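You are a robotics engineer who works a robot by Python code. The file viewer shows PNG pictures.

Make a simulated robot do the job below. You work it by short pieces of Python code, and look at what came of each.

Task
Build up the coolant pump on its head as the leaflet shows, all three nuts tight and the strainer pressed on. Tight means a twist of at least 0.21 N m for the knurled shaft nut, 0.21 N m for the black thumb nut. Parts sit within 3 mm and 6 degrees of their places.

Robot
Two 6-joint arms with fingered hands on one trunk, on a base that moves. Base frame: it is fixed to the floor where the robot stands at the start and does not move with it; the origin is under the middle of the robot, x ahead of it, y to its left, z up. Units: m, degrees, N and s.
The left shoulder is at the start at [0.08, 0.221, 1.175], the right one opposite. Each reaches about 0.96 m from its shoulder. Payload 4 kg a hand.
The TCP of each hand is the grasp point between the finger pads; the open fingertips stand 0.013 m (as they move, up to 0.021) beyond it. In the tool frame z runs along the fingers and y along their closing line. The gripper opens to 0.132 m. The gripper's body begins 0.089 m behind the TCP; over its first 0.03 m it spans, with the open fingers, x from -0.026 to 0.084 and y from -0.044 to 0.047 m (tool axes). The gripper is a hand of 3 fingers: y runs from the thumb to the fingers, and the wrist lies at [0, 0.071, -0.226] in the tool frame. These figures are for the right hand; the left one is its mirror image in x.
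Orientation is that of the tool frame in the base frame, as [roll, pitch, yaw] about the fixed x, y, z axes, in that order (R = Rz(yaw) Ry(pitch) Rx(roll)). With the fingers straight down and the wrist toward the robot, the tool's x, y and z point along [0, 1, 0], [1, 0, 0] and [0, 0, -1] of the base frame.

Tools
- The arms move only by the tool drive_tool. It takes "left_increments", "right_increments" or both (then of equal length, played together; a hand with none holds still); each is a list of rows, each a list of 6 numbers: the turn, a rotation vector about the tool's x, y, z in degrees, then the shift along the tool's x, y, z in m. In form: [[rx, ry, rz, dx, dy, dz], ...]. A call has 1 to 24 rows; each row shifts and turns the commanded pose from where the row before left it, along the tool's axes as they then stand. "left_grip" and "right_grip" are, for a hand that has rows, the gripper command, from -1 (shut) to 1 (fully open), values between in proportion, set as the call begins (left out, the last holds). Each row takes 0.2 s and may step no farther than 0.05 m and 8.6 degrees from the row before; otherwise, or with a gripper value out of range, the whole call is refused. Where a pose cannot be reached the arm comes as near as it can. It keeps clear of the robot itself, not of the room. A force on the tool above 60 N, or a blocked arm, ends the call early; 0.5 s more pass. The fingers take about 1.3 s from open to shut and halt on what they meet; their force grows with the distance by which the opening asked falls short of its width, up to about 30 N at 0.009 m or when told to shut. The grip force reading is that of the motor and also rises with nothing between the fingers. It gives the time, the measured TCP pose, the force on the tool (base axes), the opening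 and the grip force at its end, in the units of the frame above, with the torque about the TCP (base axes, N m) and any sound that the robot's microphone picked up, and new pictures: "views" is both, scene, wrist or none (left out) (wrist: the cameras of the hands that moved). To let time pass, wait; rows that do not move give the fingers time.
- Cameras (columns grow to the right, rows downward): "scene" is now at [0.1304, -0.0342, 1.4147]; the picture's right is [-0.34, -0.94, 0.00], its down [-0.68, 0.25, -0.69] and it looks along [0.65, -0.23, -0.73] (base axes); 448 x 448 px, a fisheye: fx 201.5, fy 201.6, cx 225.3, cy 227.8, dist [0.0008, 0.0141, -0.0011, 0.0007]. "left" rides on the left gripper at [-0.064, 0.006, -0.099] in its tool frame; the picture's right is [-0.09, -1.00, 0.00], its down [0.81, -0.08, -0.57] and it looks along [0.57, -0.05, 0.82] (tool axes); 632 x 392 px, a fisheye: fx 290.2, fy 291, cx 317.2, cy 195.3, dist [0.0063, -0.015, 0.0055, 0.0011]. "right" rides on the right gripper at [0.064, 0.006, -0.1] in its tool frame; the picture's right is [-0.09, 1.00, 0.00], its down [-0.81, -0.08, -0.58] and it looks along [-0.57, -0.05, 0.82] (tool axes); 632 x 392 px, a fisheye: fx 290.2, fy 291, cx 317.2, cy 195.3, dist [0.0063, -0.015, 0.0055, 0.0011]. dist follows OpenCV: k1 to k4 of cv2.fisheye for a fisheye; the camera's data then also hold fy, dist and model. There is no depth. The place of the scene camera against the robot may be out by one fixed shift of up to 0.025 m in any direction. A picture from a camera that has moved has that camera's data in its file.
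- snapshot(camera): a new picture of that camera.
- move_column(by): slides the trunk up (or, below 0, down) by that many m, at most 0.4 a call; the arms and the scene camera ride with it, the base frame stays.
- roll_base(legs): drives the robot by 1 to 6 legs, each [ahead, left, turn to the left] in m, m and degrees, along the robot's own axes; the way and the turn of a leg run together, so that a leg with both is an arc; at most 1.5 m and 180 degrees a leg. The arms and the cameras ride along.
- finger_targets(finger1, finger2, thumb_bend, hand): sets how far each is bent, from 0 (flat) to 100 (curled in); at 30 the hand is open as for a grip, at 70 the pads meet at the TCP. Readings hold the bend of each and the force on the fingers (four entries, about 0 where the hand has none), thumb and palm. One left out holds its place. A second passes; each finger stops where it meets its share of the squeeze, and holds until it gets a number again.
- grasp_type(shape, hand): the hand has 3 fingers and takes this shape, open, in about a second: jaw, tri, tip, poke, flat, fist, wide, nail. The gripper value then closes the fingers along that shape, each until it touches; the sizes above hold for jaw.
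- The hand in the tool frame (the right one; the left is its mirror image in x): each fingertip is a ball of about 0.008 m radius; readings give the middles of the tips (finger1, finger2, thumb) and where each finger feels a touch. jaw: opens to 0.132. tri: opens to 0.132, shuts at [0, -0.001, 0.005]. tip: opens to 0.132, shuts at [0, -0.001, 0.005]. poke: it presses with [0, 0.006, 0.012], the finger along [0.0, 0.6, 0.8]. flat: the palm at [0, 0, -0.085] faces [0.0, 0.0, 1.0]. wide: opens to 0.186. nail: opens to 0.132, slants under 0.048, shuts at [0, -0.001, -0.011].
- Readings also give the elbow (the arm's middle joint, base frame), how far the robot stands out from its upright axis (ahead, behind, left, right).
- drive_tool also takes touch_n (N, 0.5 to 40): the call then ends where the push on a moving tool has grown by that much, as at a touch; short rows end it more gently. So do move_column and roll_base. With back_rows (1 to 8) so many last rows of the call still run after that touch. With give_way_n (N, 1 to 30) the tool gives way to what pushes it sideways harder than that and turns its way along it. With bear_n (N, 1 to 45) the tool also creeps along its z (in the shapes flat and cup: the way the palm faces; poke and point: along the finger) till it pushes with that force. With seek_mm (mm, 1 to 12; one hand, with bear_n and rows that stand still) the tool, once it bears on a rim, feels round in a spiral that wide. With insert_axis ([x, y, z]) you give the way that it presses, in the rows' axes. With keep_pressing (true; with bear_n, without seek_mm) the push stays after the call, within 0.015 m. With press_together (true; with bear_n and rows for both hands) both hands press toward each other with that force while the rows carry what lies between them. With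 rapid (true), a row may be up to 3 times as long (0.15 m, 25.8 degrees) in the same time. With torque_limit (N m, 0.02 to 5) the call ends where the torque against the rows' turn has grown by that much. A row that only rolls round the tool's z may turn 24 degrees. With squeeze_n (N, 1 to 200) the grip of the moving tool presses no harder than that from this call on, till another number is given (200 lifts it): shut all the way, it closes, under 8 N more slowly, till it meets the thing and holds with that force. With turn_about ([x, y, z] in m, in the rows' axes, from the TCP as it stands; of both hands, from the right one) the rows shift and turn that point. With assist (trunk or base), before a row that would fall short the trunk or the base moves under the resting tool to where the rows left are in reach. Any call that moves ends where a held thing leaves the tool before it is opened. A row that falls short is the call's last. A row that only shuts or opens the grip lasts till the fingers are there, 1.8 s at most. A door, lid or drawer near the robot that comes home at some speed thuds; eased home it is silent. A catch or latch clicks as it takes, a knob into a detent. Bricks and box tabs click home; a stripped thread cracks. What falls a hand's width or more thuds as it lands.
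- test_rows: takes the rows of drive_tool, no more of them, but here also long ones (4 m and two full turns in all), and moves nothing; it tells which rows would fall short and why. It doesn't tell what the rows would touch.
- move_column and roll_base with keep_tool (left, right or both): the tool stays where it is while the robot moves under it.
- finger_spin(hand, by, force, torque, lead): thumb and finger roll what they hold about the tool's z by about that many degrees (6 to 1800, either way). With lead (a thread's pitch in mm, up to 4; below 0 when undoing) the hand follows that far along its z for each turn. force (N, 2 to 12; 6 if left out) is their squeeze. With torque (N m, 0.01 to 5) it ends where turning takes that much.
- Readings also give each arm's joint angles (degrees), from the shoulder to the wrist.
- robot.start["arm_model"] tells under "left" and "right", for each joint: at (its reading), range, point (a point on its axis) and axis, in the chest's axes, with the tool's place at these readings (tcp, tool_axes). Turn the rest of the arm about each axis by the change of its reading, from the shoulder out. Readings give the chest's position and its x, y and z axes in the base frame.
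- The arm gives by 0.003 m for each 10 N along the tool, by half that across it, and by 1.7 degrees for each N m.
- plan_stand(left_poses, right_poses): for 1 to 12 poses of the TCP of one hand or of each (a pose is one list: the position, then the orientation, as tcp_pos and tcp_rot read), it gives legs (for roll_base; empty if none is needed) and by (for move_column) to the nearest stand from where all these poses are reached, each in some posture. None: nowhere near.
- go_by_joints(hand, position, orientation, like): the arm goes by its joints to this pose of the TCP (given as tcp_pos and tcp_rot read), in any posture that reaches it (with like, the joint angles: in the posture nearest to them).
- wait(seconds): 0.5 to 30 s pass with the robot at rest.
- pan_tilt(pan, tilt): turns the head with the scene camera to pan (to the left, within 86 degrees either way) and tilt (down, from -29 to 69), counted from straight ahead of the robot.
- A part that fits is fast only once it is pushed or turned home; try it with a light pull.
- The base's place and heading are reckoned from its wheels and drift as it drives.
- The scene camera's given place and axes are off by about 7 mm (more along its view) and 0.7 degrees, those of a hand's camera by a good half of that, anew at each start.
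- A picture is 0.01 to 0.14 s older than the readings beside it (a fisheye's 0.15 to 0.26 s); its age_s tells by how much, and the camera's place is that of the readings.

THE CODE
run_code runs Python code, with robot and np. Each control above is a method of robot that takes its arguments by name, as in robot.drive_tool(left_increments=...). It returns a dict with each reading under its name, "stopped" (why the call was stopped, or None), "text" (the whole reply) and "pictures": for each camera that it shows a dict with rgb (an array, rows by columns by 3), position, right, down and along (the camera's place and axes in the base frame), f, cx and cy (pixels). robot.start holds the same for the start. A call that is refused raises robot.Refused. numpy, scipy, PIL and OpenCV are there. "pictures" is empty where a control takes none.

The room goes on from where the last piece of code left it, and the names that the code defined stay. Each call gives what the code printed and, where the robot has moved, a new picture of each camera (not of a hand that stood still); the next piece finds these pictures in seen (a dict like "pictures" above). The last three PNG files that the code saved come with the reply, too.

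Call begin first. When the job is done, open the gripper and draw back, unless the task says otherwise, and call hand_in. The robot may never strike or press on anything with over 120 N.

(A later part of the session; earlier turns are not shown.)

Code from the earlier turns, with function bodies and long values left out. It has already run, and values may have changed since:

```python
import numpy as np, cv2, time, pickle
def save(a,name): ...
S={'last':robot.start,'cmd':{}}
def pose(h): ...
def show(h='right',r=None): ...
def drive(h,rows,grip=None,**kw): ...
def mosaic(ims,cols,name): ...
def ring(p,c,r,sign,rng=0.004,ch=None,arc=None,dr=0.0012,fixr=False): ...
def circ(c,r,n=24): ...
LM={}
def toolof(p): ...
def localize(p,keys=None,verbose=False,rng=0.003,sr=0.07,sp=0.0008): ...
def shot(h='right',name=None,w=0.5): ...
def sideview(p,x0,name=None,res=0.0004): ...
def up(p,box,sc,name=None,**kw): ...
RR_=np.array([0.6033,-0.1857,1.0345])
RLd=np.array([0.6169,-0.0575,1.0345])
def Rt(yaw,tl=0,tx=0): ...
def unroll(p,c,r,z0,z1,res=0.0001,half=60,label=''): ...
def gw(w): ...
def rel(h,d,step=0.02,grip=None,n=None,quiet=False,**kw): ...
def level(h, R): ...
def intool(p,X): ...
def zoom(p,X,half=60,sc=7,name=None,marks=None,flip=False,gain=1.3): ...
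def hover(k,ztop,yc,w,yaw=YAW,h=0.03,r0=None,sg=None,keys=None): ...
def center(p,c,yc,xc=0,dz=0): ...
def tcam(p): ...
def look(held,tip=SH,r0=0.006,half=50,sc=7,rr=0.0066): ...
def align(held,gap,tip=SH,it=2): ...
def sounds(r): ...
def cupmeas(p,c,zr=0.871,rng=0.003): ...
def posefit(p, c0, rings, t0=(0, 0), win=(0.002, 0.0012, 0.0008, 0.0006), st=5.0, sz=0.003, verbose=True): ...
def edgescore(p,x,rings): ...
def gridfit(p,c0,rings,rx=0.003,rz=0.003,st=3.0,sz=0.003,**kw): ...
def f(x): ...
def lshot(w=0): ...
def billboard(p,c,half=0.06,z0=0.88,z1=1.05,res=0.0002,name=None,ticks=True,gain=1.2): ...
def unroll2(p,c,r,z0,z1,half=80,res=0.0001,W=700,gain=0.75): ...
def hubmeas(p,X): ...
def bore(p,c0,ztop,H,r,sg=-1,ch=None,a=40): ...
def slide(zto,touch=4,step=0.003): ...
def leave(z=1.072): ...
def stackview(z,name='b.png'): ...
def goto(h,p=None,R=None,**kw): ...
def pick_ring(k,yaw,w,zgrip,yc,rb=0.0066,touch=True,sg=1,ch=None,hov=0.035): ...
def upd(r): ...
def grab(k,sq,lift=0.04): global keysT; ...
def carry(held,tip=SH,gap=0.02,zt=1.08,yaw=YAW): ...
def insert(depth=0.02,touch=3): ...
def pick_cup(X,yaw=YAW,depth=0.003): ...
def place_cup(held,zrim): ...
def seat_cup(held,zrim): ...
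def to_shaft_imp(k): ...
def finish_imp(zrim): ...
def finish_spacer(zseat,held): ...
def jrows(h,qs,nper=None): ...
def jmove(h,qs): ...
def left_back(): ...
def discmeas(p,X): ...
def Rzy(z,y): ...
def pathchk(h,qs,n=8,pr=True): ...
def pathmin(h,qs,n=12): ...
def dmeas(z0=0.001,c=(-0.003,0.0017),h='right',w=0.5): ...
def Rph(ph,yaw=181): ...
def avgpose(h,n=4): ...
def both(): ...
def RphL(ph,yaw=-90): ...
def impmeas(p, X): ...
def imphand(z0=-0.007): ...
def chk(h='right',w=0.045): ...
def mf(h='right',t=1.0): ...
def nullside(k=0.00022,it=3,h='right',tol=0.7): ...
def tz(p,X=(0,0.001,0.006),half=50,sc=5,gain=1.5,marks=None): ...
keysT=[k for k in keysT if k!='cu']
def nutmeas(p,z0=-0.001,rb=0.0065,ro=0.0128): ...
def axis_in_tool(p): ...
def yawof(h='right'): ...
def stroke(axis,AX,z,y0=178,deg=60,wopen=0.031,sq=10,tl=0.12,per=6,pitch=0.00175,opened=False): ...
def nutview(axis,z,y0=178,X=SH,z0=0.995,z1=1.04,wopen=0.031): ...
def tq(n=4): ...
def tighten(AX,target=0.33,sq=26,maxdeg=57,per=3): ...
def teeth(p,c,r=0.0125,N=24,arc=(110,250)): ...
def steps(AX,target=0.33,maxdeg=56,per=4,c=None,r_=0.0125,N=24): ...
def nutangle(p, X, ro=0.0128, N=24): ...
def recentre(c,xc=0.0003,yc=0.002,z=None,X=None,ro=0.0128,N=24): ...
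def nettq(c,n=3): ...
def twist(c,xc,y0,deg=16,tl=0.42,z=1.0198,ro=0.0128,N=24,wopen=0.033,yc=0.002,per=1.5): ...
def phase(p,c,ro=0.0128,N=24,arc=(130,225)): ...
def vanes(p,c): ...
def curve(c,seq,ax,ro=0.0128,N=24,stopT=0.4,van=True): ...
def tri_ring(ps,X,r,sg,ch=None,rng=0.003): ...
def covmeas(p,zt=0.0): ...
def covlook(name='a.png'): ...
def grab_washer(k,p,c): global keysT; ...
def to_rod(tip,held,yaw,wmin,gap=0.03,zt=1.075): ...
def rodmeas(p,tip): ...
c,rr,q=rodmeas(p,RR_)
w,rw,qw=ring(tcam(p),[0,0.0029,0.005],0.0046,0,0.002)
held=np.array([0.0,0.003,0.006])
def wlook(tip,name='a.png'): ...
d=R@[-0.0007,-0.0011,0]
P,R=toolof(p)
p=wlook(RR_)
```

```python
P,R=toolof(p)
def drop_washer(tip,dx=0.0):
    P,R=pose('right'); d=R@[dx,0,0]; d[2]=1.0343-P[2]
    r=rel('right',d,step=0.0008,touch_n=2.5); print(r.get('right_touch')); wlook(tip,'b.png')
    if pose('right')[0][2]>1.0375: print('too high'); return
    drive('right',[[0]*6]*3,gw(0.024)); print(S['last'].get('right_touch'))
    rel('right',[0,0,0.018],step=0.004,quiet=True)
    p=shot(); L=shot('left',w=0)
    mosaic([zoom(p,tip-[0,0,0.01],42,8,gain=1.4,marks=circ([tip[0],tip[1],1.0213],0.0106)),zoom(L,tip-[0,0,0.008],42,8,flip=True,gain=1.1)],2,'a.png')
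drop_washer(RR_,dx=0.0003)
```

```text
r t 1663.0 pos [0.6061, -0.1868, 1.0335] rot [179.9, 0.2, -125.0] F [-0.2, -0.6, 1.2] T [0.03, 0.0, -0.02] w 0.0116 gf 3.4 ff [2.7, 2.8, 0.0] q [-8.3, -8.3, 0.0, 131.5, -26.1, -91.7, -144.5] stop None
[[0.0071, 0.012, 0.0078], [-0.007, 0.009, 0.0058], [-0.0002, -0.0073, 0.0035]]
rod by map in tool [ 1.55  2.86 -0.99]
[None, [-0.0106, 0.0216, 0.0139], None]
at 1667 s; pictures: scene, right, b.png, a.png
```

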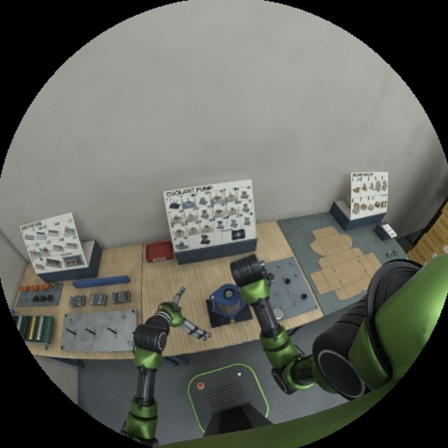

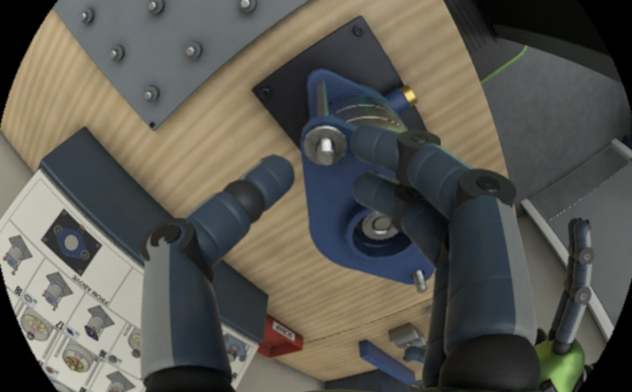

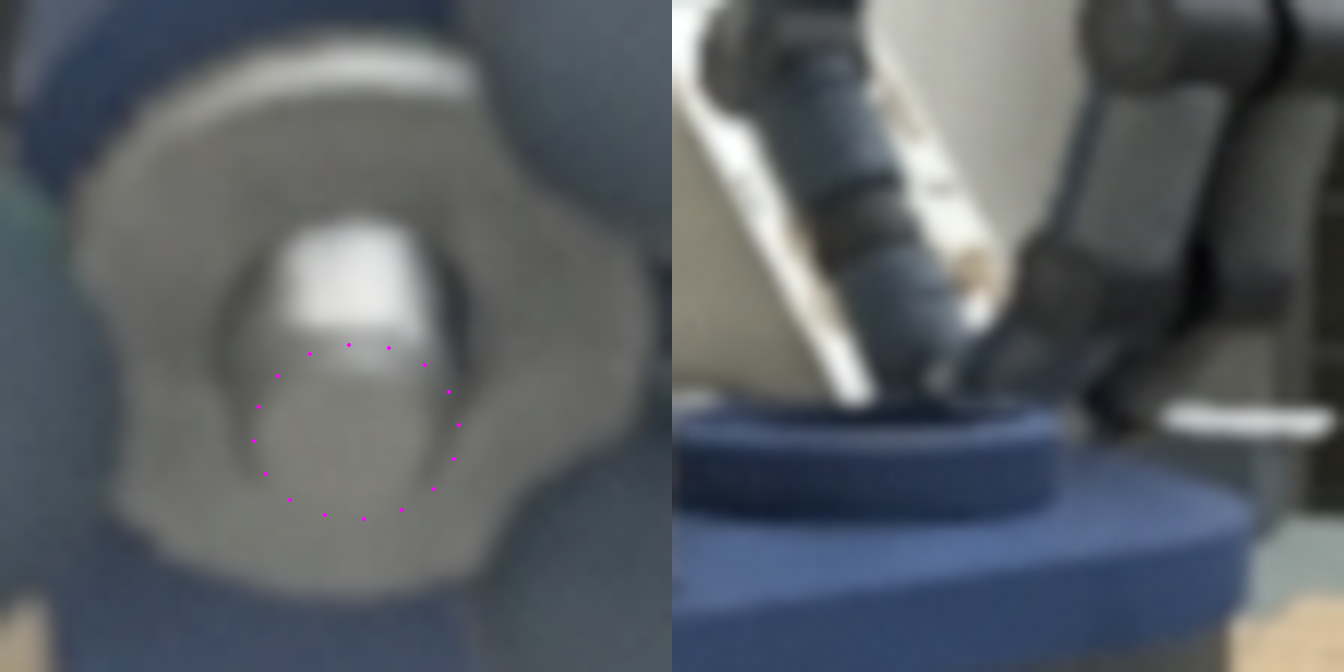

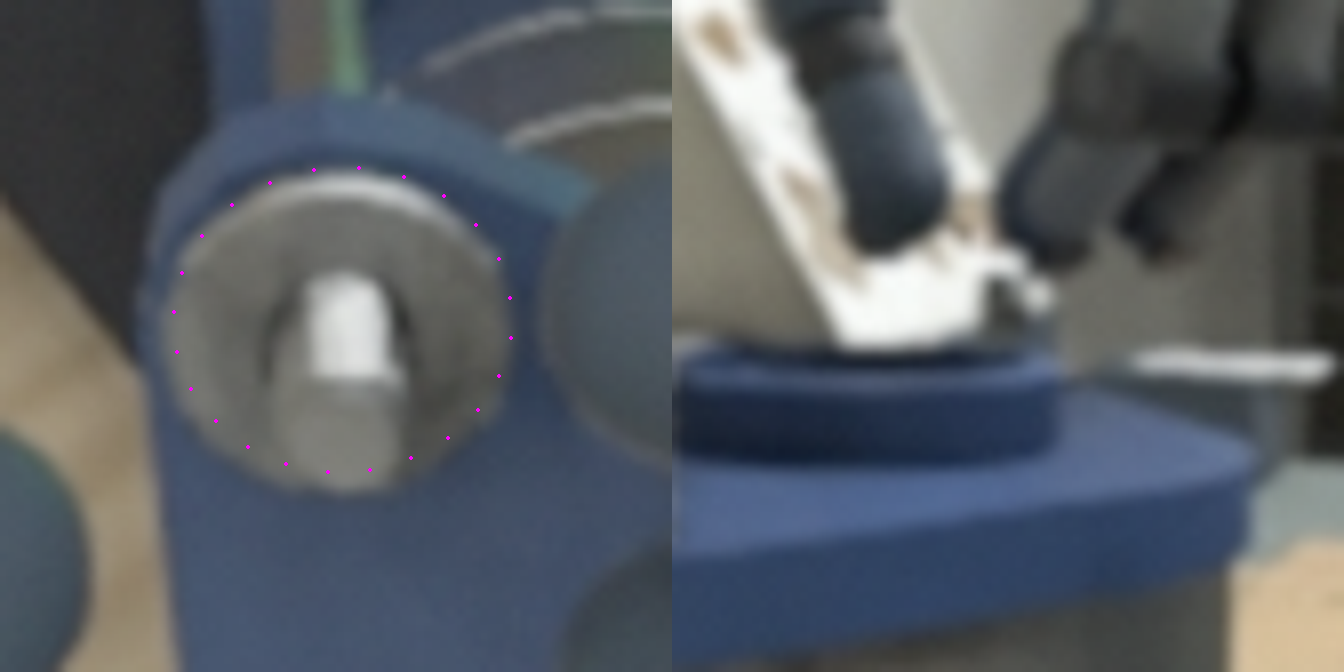

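```python
leave(1.075); goto('right',[0.606,-0.24,1.07],Rt(134),step=0.03,quiet=True)
p,c=pick_ring('w2',128,0.028,0.8628,0.0022,rb=0.01055,touch=True,sg=-1,ch=None)
grab_washer('w2',p,c)
```

```text
ring [ 0.592 -0.432  0.859] 0.01082 0.82 tool [-1.09  2.75 33.69]
ring [ 0.592 -0.432  0.859] 0.01086 0.85 tool [-0.53  2.39 20.26]
tool [ 0.92  2.31 12.94]
r t 1680.5 pos [0.5919, -0.4327, 0.8633] rot [-179.9, 0.0, -142.0] F [0.5, 0.3, -0.3] T [0.03, -0.01, 0.02] w 0.0267 gf 0.2 ff [0.0, 0.1, 0.0] q [33.2, -6.0, 0.0, 99.7, -14.8, -56.0, -156.7] stop stopped in row 10 (right hand): the force on the tool changed by as much as was asked; the commanded pose now lies on the row's line, as far along as the tool got
at [ 0.592 -0.433  0.862] tool [-0.63  0.55  3.06] None
r t 1685.0 pos [0.5938, -0.4345, 0.8622] rot [-179.9, -0.1, -142.1] F [0.6, 0.9, 2.8] T [0.04, 0.0, -0.02] w 0.0155 gf 5.1 ff [3.7, 4.3, 0.1] q [33.1, -5.6, 0.0, 99.1, -14.9, -55.8, -156.5] stop None
[[0.0097, 0.0118, 0.0083], [-0.0088, 0.0124, 0.0082], [-0.001, -0.0085, 0.0042]] [[0.0117, 0.0152, 0.0054], [-0.0117, 0.0145, 0.0047], [0.0008, -0.0156, 0.0039]]
[[0.0089, 0.0093, 0.0044], [-0.0074, 0.0108, 0.0044], [-0.0021, -0.009, 0.0039]] [[0.0117, 0.0152, 0.0054], [-0.0117, 0.0145, 0.0047], [0.0009, -0.0148, 0.004]] 0.0156
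[[0.008, 0.0088, 0.0054], [-0.0064, 0.0101, 0.0052], [-0.0005, -0.0095, 0.0039]] 0.0154
[-1.28  2.74  5.  ] 5.07 0.9
[-0.7   3.04  5.  ] 4.56 0.88
[-0.54  2.77  5.  ] 4.69 0.9
at 1694 s; pictures: scene, right, a.png
```

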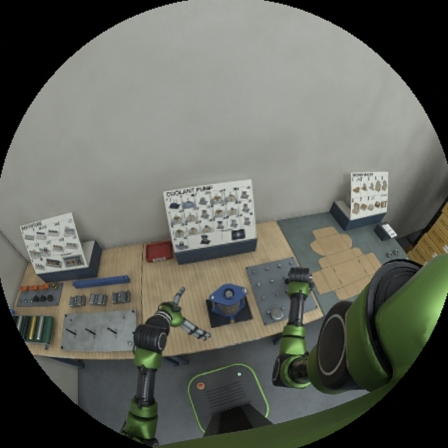

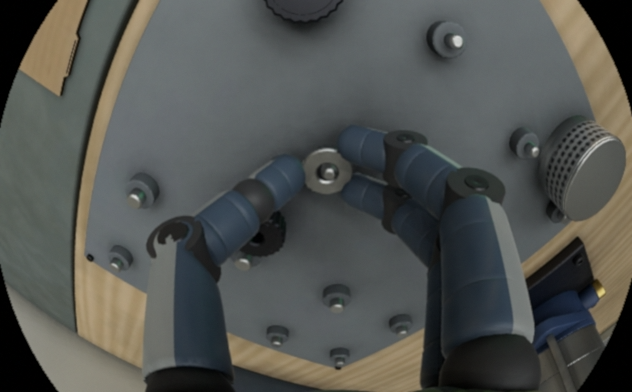

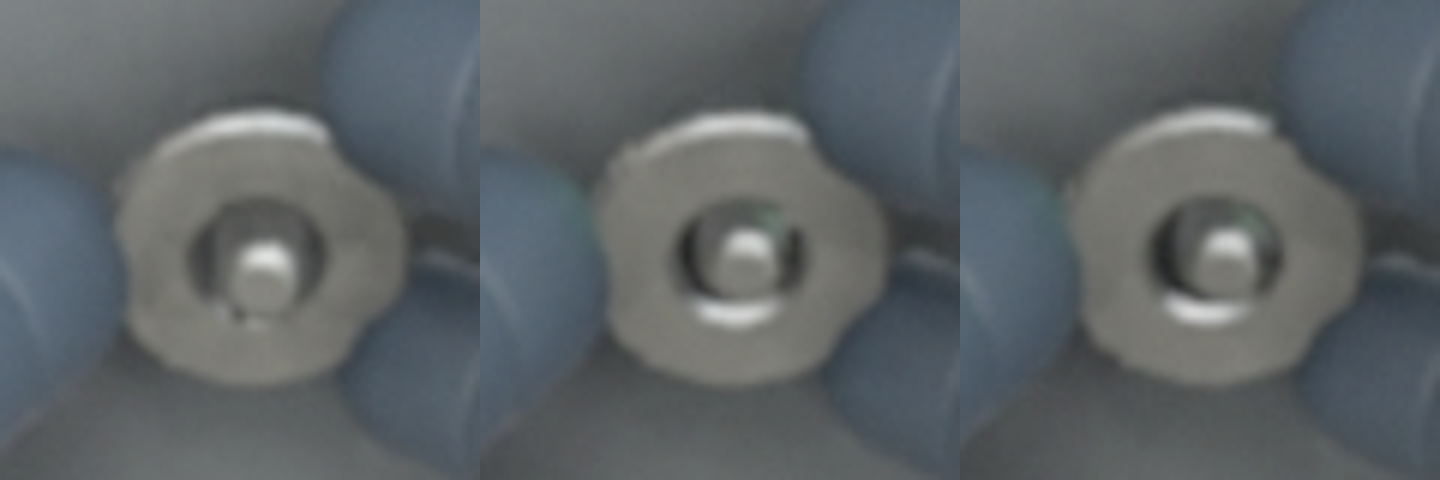

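```python
held=np.array([-0.0006,0.0028,0.006])
to_rod(RLd,held,155,0.011,gap=0.03)
p=shot(); c,rr,q=rodmeas(p,RLd); w,rw,qw=ring(tcam(p),[0,0.0029,0.005],0.0046,0,0.002); print(w*1000,rw,qw)
P,R=toolof(p); zoom(p,P+R@[0,0.002,0.016],45,9,'a.png',marks=np.r_[circ(c,rr),P+circ(w,rw)@R.T],gain=1.4)
```

```text
Traceback (most recent call last):
  File "code194", line 2, in <module>
    to_rod(RLd,held,155,0.011,gap=0.03)
    ~~~~~~^^^^^^^^^^^^^^^^^^^^^^^^^^^^^
  File "code189", line 2, in to_rod
    rel('right',[0,0,0.008],step=0.002,quiet=True); rel('right',[0,0,0.03],step=0.006,quiet=True); chk(w=wmin)
                                                                                                   ~~~^^^^^^^^
  File "code137", line 3, in chk
    if S['last'][h+'_gripper_width']<w: raise RuntimeError('lost')
                                        ^^^^^^^^^^^^^^^^^^^^^^^^^^
RuntimeError: lost
at 1697 s; pictures: scene, right
```

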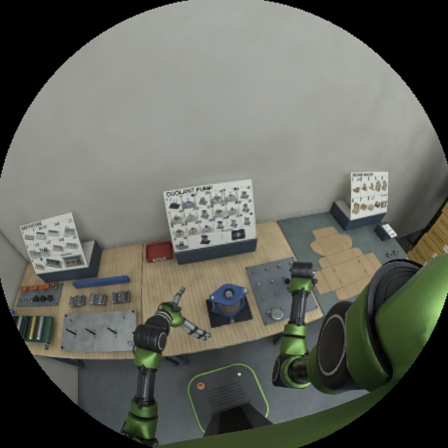

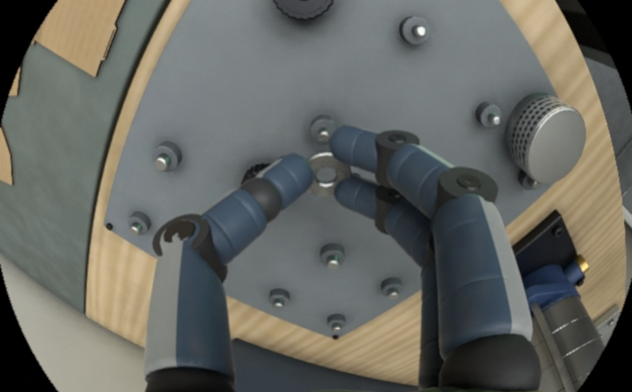

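```python
p=shot(w=0); show(); r=S['last']; print(r['right_fingertips'],r['right_finger forces']); r=upd(robot.wait(seconds=0.5)); print(r.get('right_touch'))
save(tz(p,(0,0.002,0.005),40,10),'a.png'); w,rw,qw=ring(tcam(p),[-0.002,0.0029,0.005],0.0046,0,0.003); print(w*1000,rw,qw)
```

```text
r t 1696.8 pos [0.5936, -0.4334, 0.9048] rot [-179.9, -0.1, -142.1] F [0.3, 0.1, -0.5] T [0.01, -0.01, 0.05] w 0.008 gf 3.9 ff [1.9, 1.2, 0.0] q [33.1, -5.8, 0.0, 106.2, -13.9, -62.5, -158.5] stop None
[[0.0117, 0.0114, 0.0043], [-0.0119, 0.0117, 0.0054], [-0.0001, -0.0129, 0.0037]] [1.9, 1.2, 0.0, 0.0, 2.9, 0.0]
[[0.007, 0.0068, 0.0049], [-0.0092, 0.0098, 0.005], [0.0002, -0.0095, 0.0036]]
[-2.417  1.885  5.   ] 0.004143476278905897 0.8611111111111112
at 1697 s; pictures: scene, a.png
```

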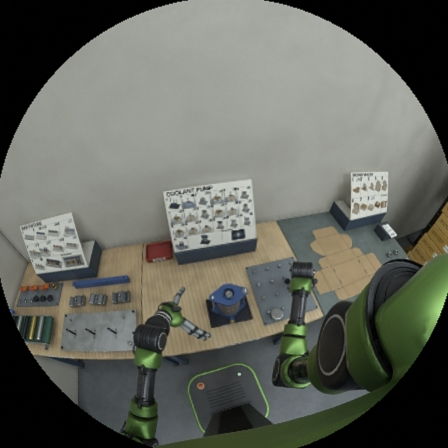

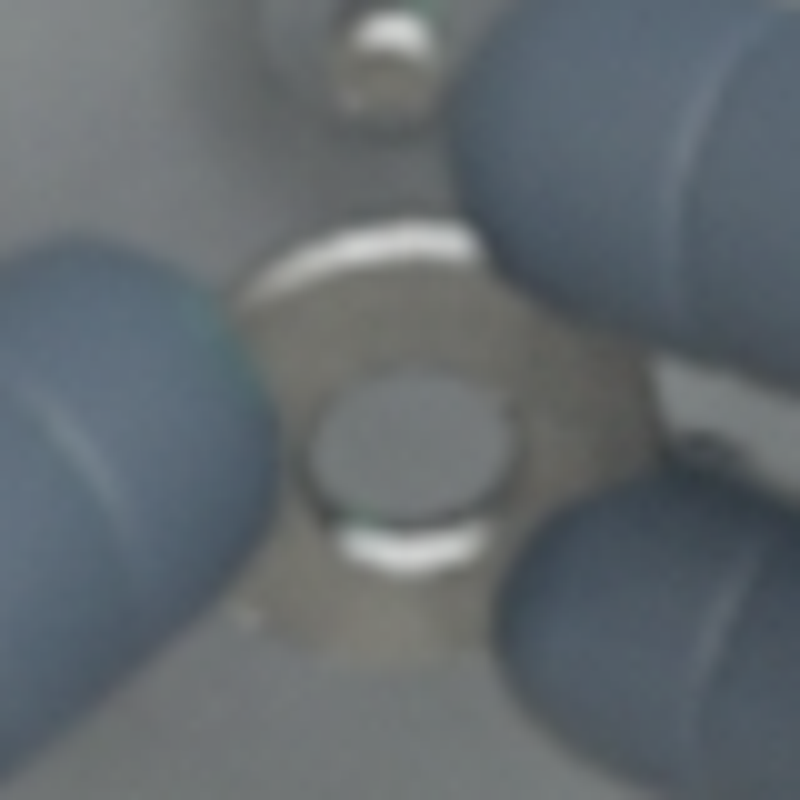

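```python
p=localize(shot(w=0),keysT,rng=0.002,verbose=True)
pin,rr,q=ring(p,[0.5925,-0.432,0.862],0.0027,0,0.002,dr=0.0008); print('pin',pin*1000,rr,q,intool(p,pin)*1000)
hw=np.array([-0.0022,0.0019,0.005]); P,R=toolof(p); tgt=np.array([0.5923,-0.432,0.866])-R@hw
rel('right',tgt-P,step=0.01)
p=shot(); save(tz(p,(0,0.002,0.005),40,10),'a.png'); w,rw,qw=ring(tcam(p),[-0.002,0.0029,0.005],0.0044,0,0.003); print(w*1000,rw,qw)
```

```text
loc 3 shift [ 0.12  0.36 -0.41] [-0.04 -0.02  0.03] med 0.08478069199436788
pin [ 592.408 -431.795  862.   ] 0.0024775999121782067 0.7083333333333334 [ 0.313  2.404 41.296]
r t 1698.6 pos [0.5908, -0.4368, 0.8708] rot [180.0, -0.1, -142.1] F [-0.2, 0.4, -0.9] T [0.02, 0.0, -0.01] w 0.0074 gf 4.3 ff [2.3, 1.7, 0.0] q [33.6, -5.9, 0.0, 101.0, -14.3, -57.2, -157.6] stop None
[-2.49   1.781  5.   ] 0.004076108551252922 0.8194444444444444
at 1699 s; pictures: scene, right, a.png
```

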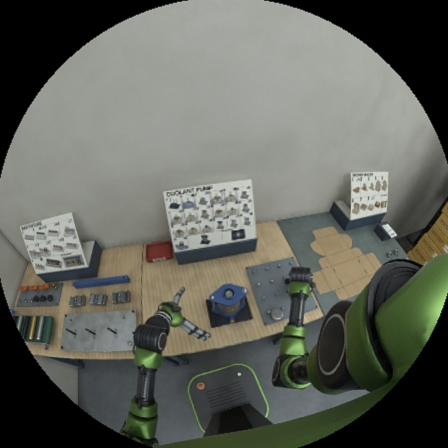

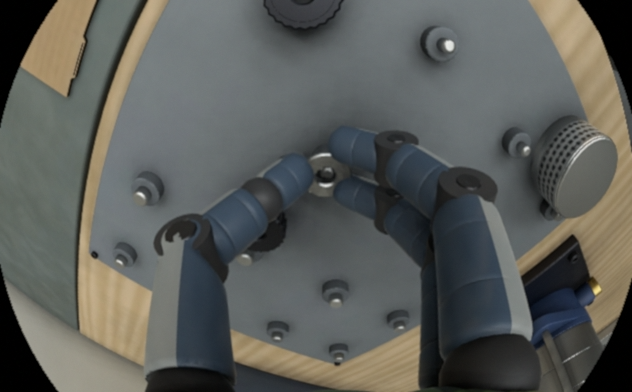

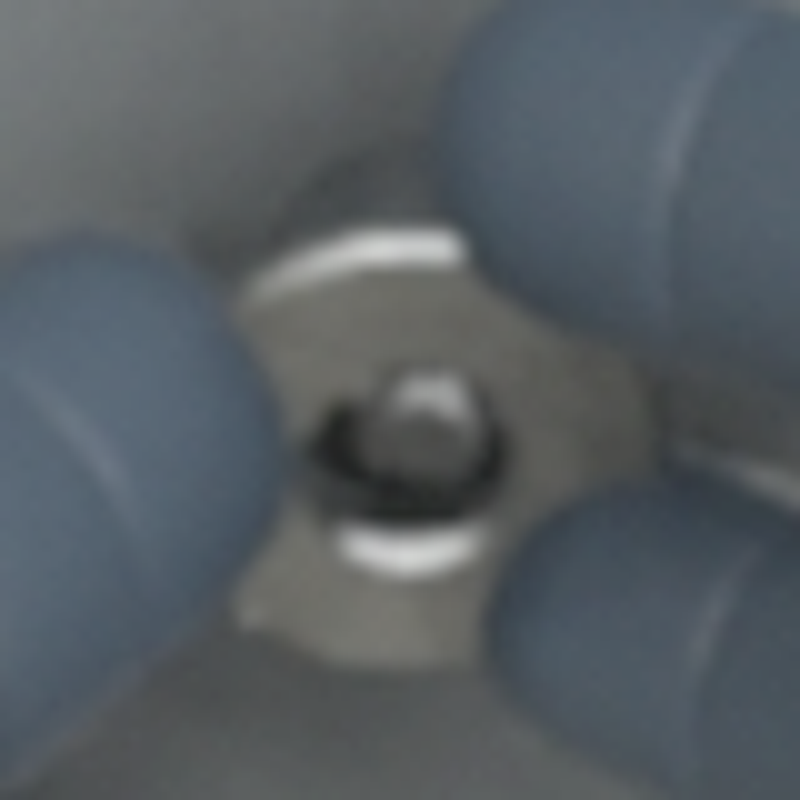

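```python
P,R=toolof(p); rel('right',R@[-0.0006,0.0005,0],quiet=True)
r=rel('right',[0,0,0.8635-P[2]],step=0.0008,touch_n=2); p=shot(); a=tz(p,(0,0.002,0.005),40,8)
drive('right',[[0]*6]*3,gw(0.027)); p=shot(); b=tz(p,(0,0.002,0.005),40,8); mosaic([a,b],2,'a.png')
c,rr,q=ring(p,LM['w2'][0],0.0106,-1,0.003); print(c*1000,rr,q,intool(p,c)*1000); show()
```

```text
r t 1701.9 pos [0.5909, -0.4356, 0.8647] rot [180.0, -0.1, -142.1] F [-0.3, -0.4, -0.1] T [0.02, 0.0, -0.01] w 0.0079 gf 4.4 ff [2.5, 2.1, 0.1] q [33.5, -6.0, 0.0, 99.9, -14.5, -56.2, -157.1] stop None
[ 591.059 -432.647  858.758] 0.010884317697435014 0.8888888888888888 [-1.597  1.965  5.555]
r t 1704.5 pos [0.5908, -0.4356, 0.8643] rot [180.0, -0.1, -142.1] F [-0.7, -0.2, 1.1] T [0.0, -0.01, -0.02] w 0.0271 gf 0.0 ff [0.1, 0.0, 0.0] q [33.5, -6.0, 0.0, 99.9, -14.5, -56.1, -157.1] stop None
at 1705 s; pictures: scene, right, a.png
```

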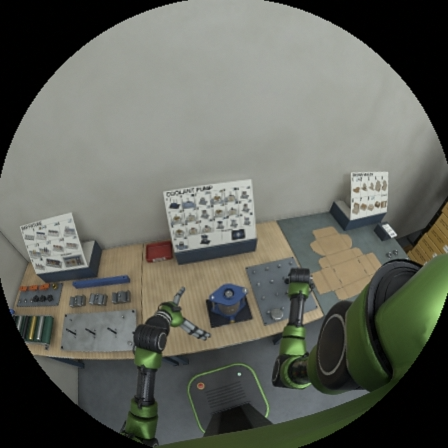

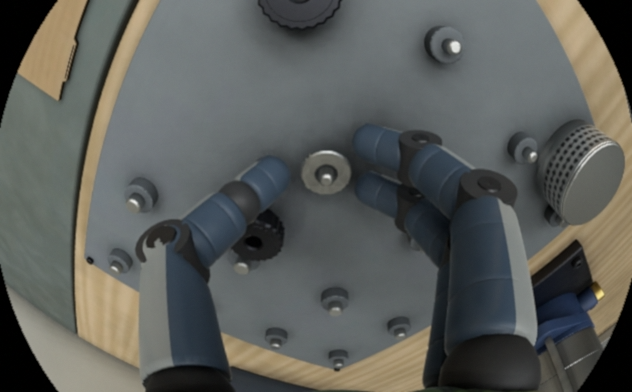

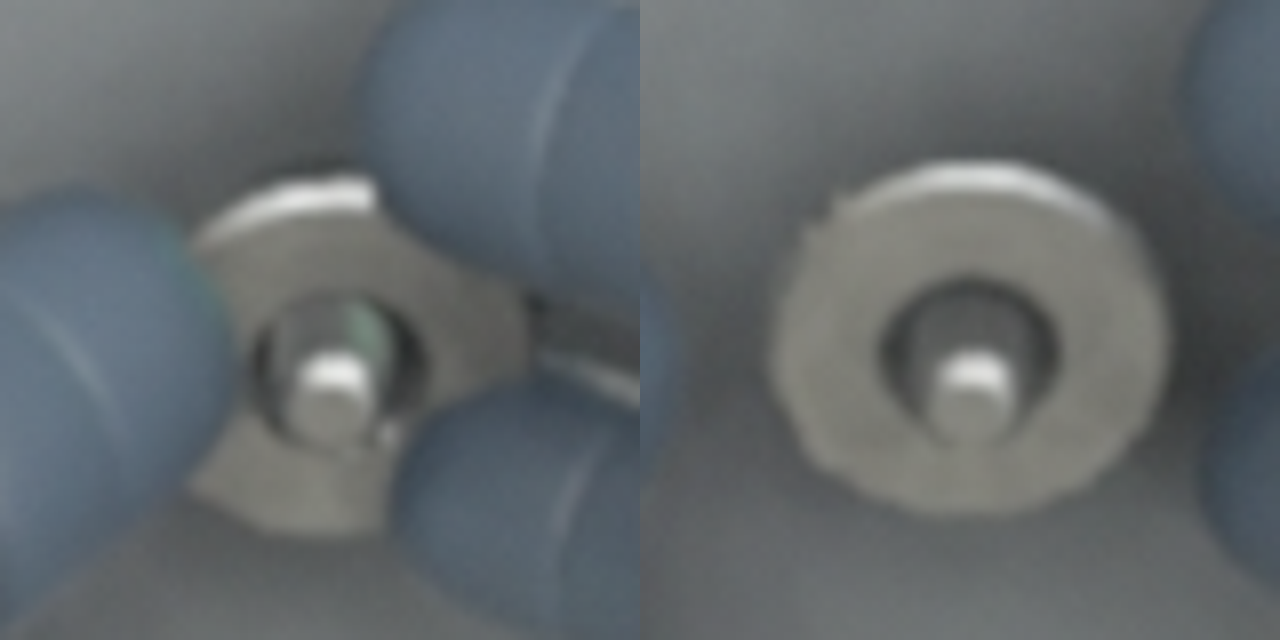

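```python
P,R=toolof(p); e=intool(p,c)-[0.0002,0.0026,0]; rel('right',R@[e[0],e[1],0],quiet=True)
r=rel('right',[0,0,-0.004],step=0.0007,touch_n=1.5); print(r.get('right_touch'))
p=shot(); c,rr,q=ring(p,c,0.0106,-1,0.003); print(intool(p,c)*1000)
r=drive('right',[[0]*6]*6,gw(0.0118),squeeze_n=4); r=upd(robot.wait(seconds=1)); show(); print(r.get('right_touch'),r['right_fingertips'])
ps=[shot(w=0)]; rel('right',[0,0,0.004],step=0.001,quiet=True); r=upd(robot.wait(seconds=2)); print(r.get('right_touch'),r['right_fingertips'],r['right_gripper_width'],r['right_finger forces']); ps.append(shot(w=0))
rel('right',[0,0,0.006],step=0.002,quiet=True); r=upd(robot.wait(seconds=8)); print(r.get('right_touch'),r['right_fingertips'],r['right_gripper_width'],r['right_finger forces']); ps.append(shot(w=0))
mosaic([tz(q,(0,0.002,0.005),40,6) for q in ps],3,'a.png')
for q in ps: c_,rr,qq=ring(tcam(q),[0,0.002,0.005],0.0046,1,0.003); print((c_*1000).round(2),round(rr*1000,2),round(qq,2))
```

```text
r t 1706.7 pos [0.5924, -0.4342, 0.8616] rot [180.0, -0.1, -142.1] F [-0.6, 0.0, -0.2] T [0.0, 0.0, -0.01] w 0.0276 gf 0.0 ff [0.1, 0.0, 0.0] q [33.2, -5.8, 0.0, 99.4, -14.8, -55.9, -156.7] stop stopped in row 5 (right hand): the force on the tool changed by as much as was asked; the commanded pose now lies on the row's line, as far along as the tool got
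None
[0.864 2.209 2.802]
r t 1710.2 pos [0.5925, -0.4342, 0.8617] rot [180.0, -0.1, -142.1] F [-0.3, 0.0, 0.2] T [-0.02, 0.0, 0.0] w 0.0133 gf 3.2 ff [0.8, 1.6, 0.0] q [33.2, -5.8, 0.0, 99.4, -14.8, -55.9, -156.7] stop None
[[0.0077, 0.0095, 0.0049], [-0.0059, 0.0106, 0.0046], [0.0009, -0.0082, 0.0039]] [[0.012, 0.0128, 0.0051], [-0.0122, 0.0147, 0.0043], [-0.0002, -0.0157, 0.0038]]
[[0.0078, 0.0097, 0.0047], [-0.0069, 0.0097, 0.0052], [-0.0001, -0.0067, 0.004]] [[0.012, 0.0136, 0.0054], [-0.0122, 0.0147, 0.0043], [-0.0002, -0.0157, 0.0038]] 0.0131 [0.6, 2.1, 0.0, 0.1, 2.4, 0.1]
[[0.0082, 0.0098, 0.005], [-0.007, 0.0096, 0.0047], [-0.0002, -0.0073, 0.0043]] [[0.012, 0.0136, 0.0054], [-0.0122, 0.0147, 0.0043], [-0.0002, -0.0157, 0.0038]] 0.0131 [0.7, 2.0, 0.0, 0.1, 2.4, 0.1]
[-1.    3.05  5.  ] 4.99 0.81
[0.12 3.18 5.  ] 4.59 0.82
[0.1 3.2 5. ] 4.39 0.83
at 1722 s; pictures: scene, right, a.png
```

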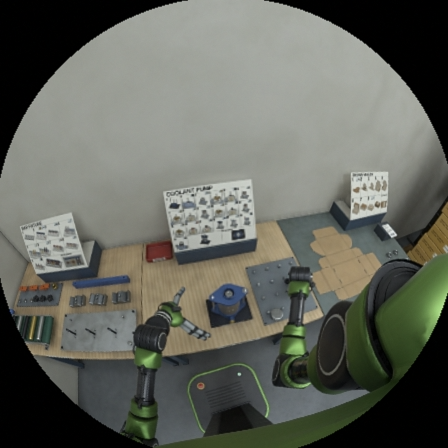

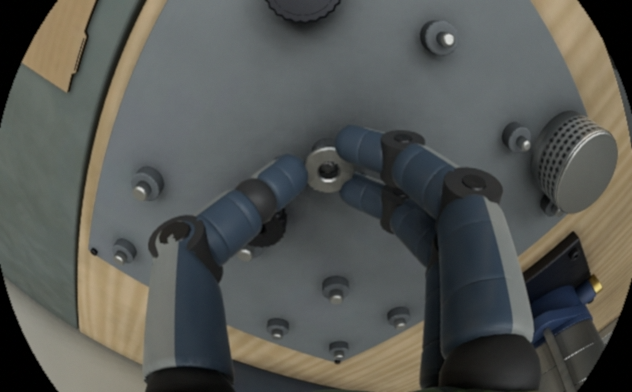

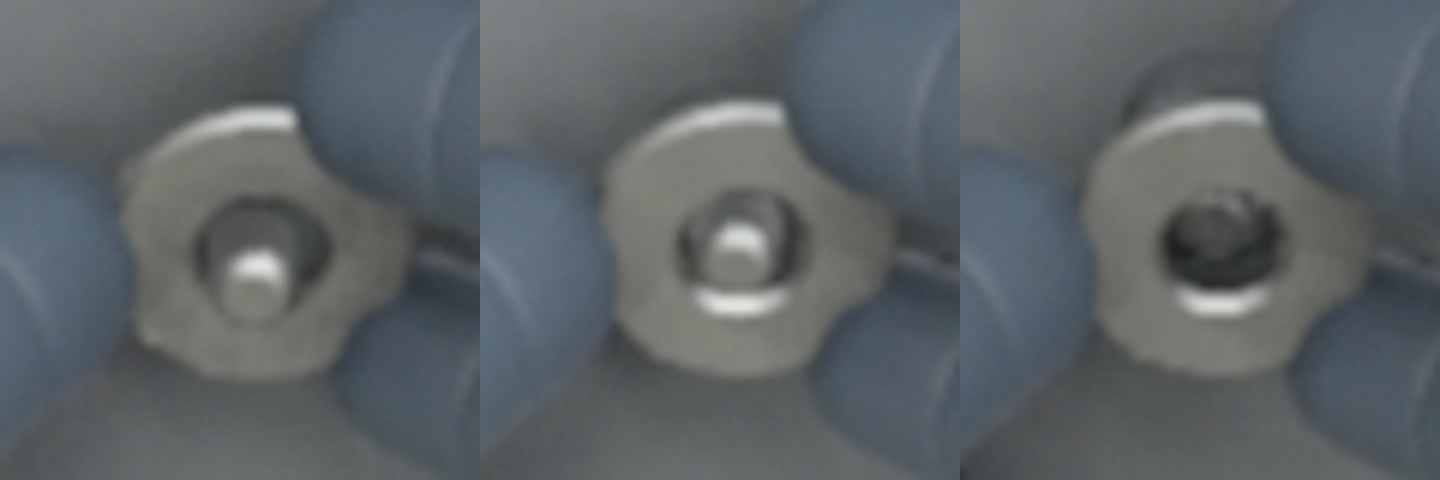

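```python
def to_rod(tip,held,yaw,wmin,gap=0.03,zt=1.075,yaw0=130):
    rel('right',[0,0,0.03],step=0.006,quiet=True); chk(w=wmin)
    P,_=pose('right'); R=Rt(yaw0)
    goto('right',[max(P[0],0.57),P[1],0.97],R,step=0.02,ang=6,quiet=True); chk(w=wmin)
    goto('right',[0.62,-0.31,zt],Rt(130),step=0.025,quiet=True); chk(w=wmin)
    if tip[1]>-0.1:
        goto('right',[0.668,-0.19,zt],Rt(142),step=0.025,quiet=True); chk(w=wmin); goto('right',[0.668,-0.08,zt],Rt(152),step=0.025,quiet=True)
    else: goto('right',[0.606,-0.22,zt],Rt(138),step=0.025,quiet=True)
    R=Rt(yaw); goto('right',np.r_[(tip-R@held)[:2],zt],R,step=0.025,ang=5,quiet=True); chk(w=wmin)
    goto('right',tip-R@held+[0,0,gap],R,step=0.01,quiet=True); upd(robot.wait(seconds=0.5)); level('right',R); show()
held=np.array([-0.0002,0.0031,0.006])
to_rod(RLd,held,155,0.0105,gap=0.03)
p=shot(); c,rr,q=rodmeas(p,RLd); w,rw,qw=ring(tcam(p),[0,0.0029,0.005],0.0046,0,0.002); print(w*1000,rw,qw)
P,R=toolof(p); zoom(p,P+R@[0,0.002,0.016],45,9,'a.png',marks=np.r_[circ(c,rr),P+circ(w,rw)@R.T],gain=1.4)
```

```text
r t 1733.0 pos [0.6204, -0.0597, 1.0702] rot [-179.9, 0.1, -115.0] F [0.3, -0.1, -0.2] T [0.0, 0.0, 0.03] w 0.013 gf 3.6 ff [0.8, 1.9, 0.1] q [-28.3, 1.4, 0.0, 128.0, -31.9, -100.9, -140.5] stop None
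rod [ 617.6   -58.28 1034.5 ] 2.84 0.83 tool [-0.18  3.46 34.36]
[0.091 3.19  5.   ] 0.004181665179509735 0.8611111111111112
at 1733 s; pictures: scene, right, a.png
```

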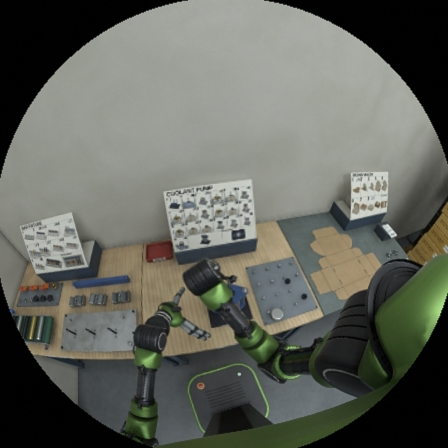

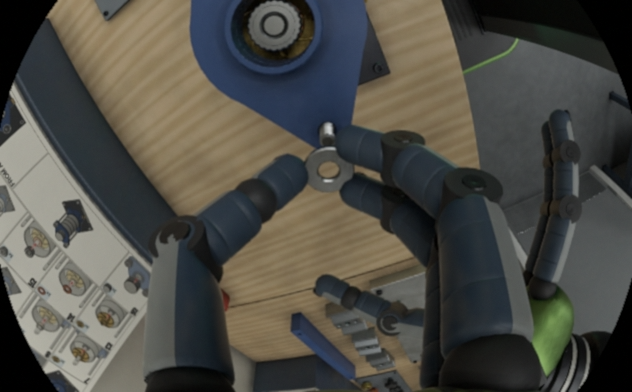

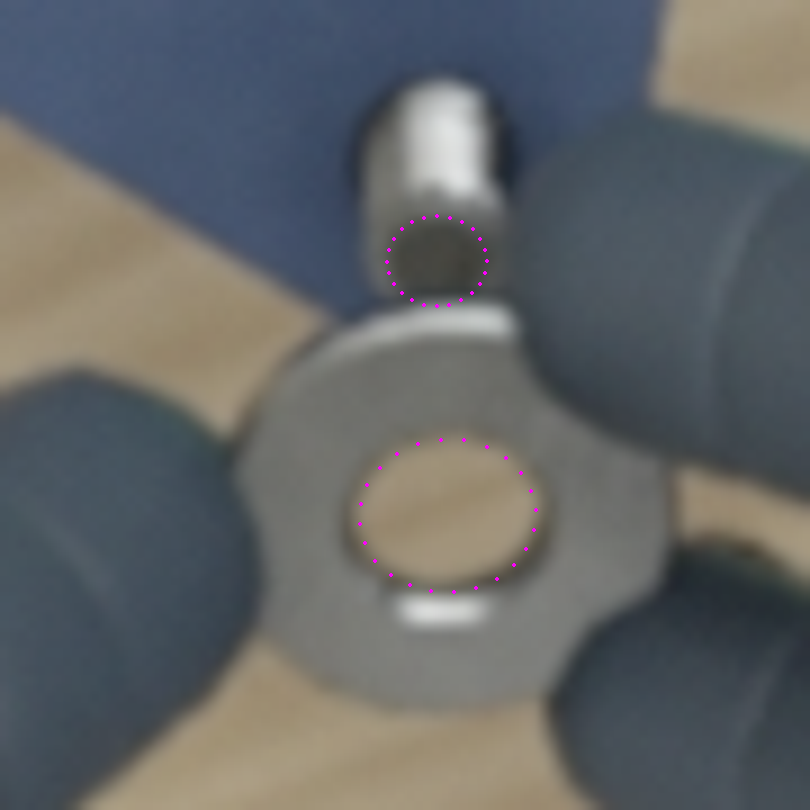

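```python
held=np.array([0.0,0.0032,0.006])
P,R=toolof(p); d=R@[0.0,0.0003,0]; d[2]=RLd[2]+0.0025+held[2]-P[2]; rel('right',d,step=0.007)
p=wlook(RLd)
```

```text
r t 1734.7 pos [0.62, -0.0595, 1.0441] rot [-179.9, 0.0, -115.0] F [-0.4, 0.5, -0.2] T [0.01, 0.0, 0.01] w 0.013 gf 2.8 ff [0.8, 1.8, 0.0] q [-28.4, -0.9, 0.0, 125.5, -31.6, -96.9, -137.9] stop None
rod by map in tool [-0.6   3.3   8.83]
at 1735 s; pictures: scene, right, a.png
```

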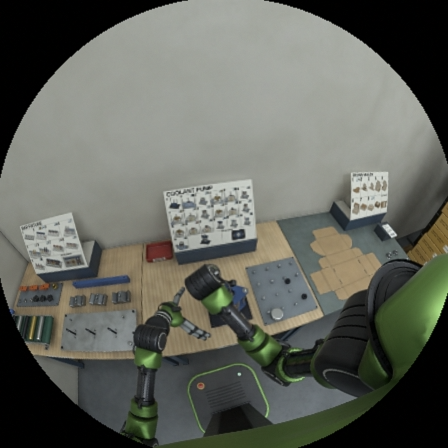

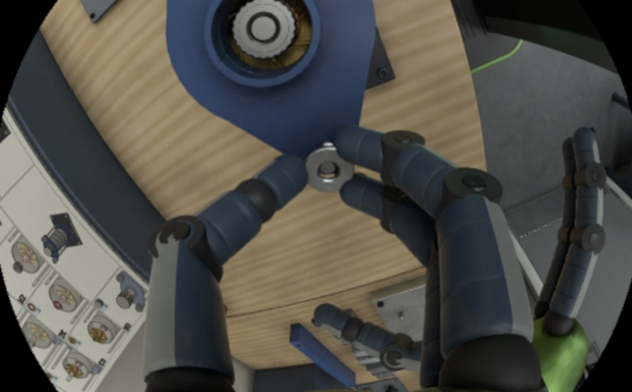

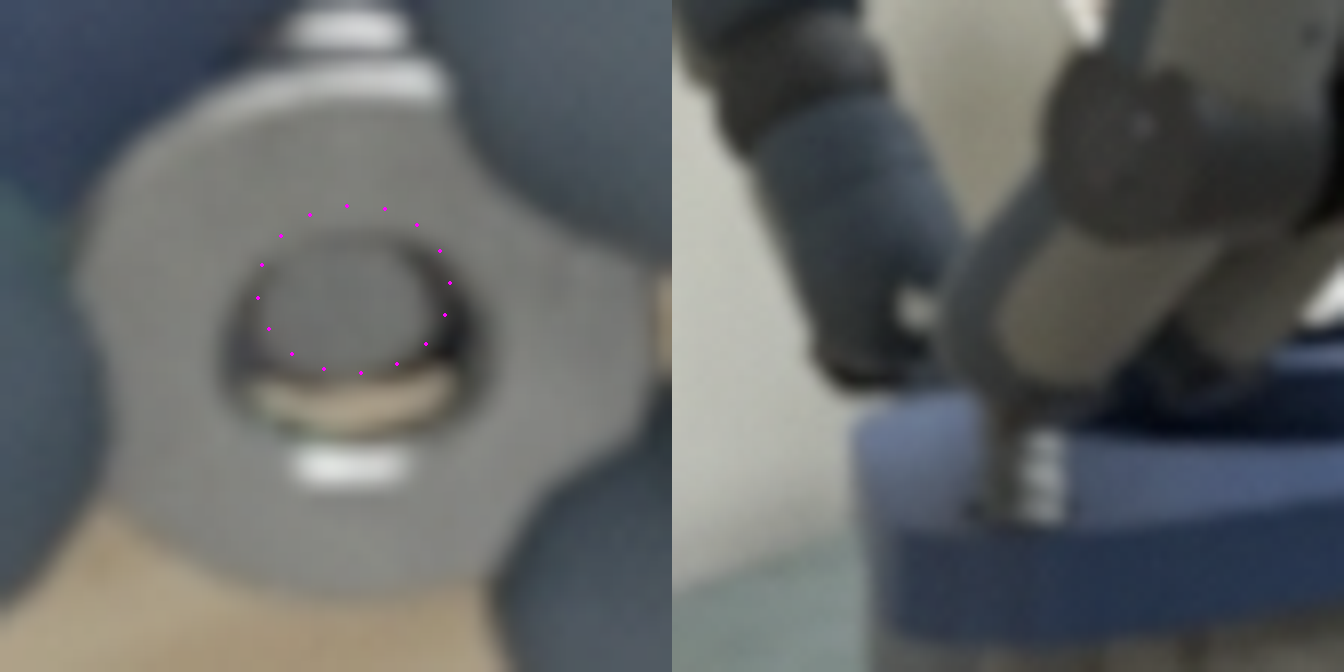

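```python
P,R=toolof(p); rel('right',R@[0.0,-0.0002,0.002],quiet=True); p=wlook(RLd,'b.png')
r=rel('right',[0,0,-0.004],step=0.0007,touch_n=1.8); p=wlook(RLd); print(mf())
```

```text
rod by map in tool [-1.75  4.04  6.31]
r t 1738.3 pos [0.6193, -0.0605, 1.0366] rot [-179.9, 0.0, -115.0] F [0.7, 1.4, 0.6] T [0.04, 0.03, 0.0] w 0.013 gf 2.5 ff [0.6, 2.5, 0.0] q [-28.2, -1.5, 0.0, 124.9, -31.4, -95.8, -137.4] stop None
rod by map in tool [-1.4   3.73  2.  ]
[0.56 1.6  0.4 ]
at 1740 s; pictures: scene, right, b.png, a.png
```

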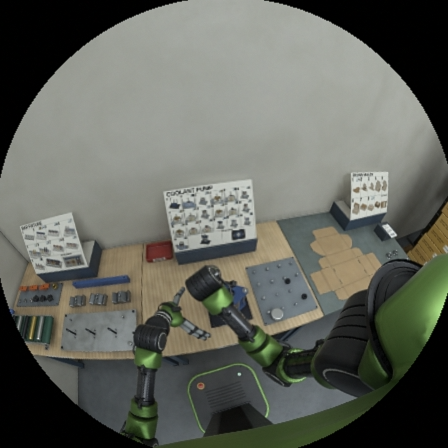

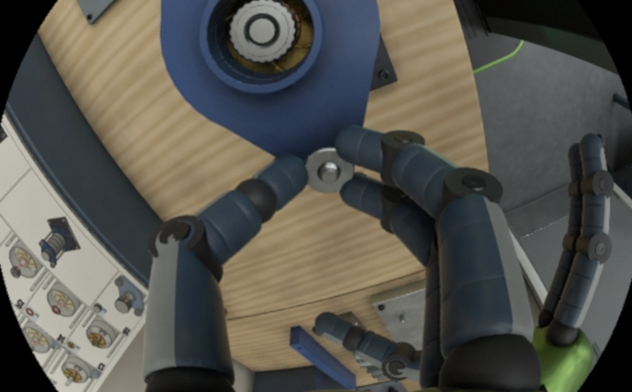

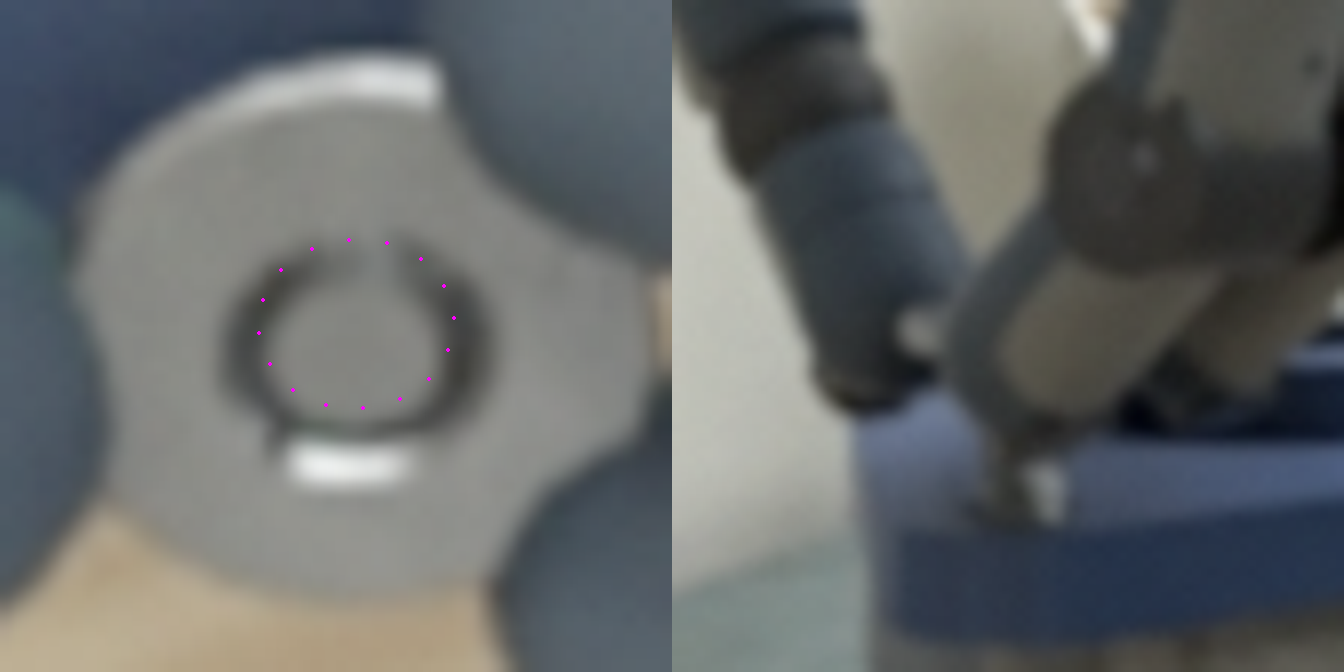

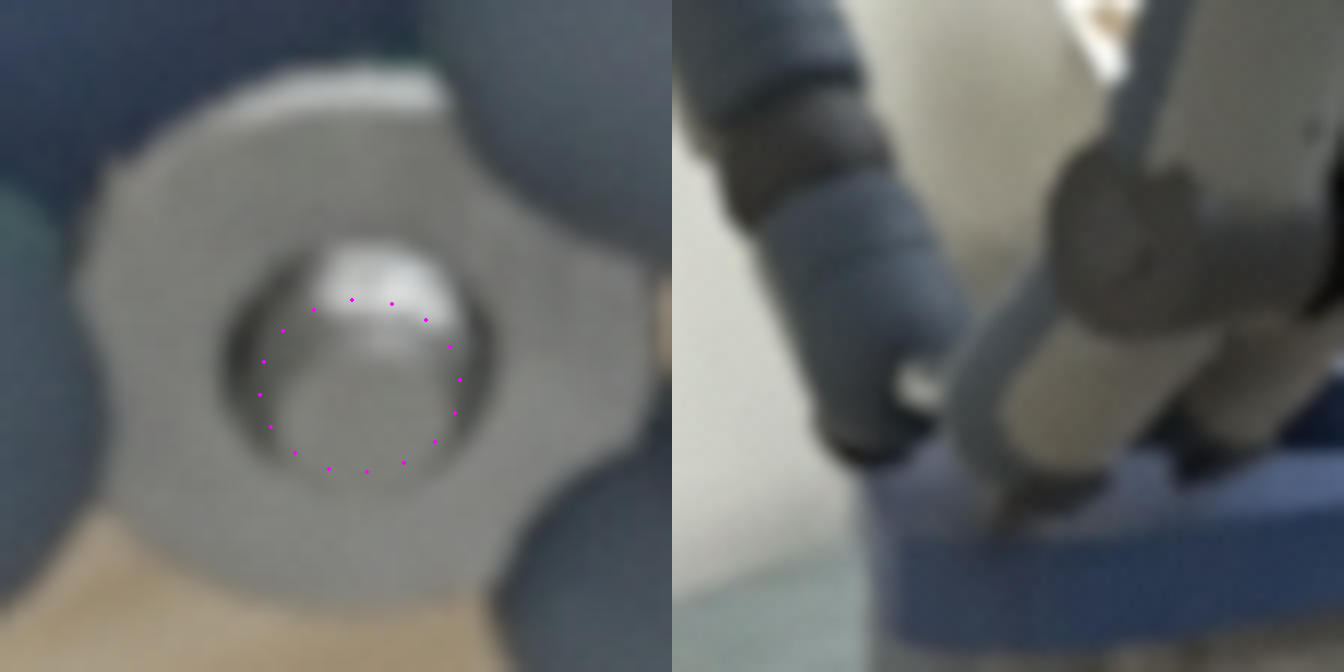

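```python
drop_washer(RLd,dx=-0.0006)
```

```text
r t 1740.7 pos [0.6203, -0.0604, 1.0346] rot [-179.9, 0.0, -115.0] F [0.5, 1.7, 1.1] T [0.01, 0.0, -0.04] w 0.013 gf 2.8 ff [0.6, 2.7, 0.0] q [-28.2, -1.6, 0.0, 124.6, -31.4, -95.5, -137.2] stop None
[[0.0068, 0.0099, 0.0051], [-0.0071, 0.01, 0.0046], [-0.0002, -0.007, 0.0041]]
rod by map in tool [-0.95  3.87 -0.21]
None
at 1745 s; pictures: scene, right, b.png, a.png
```

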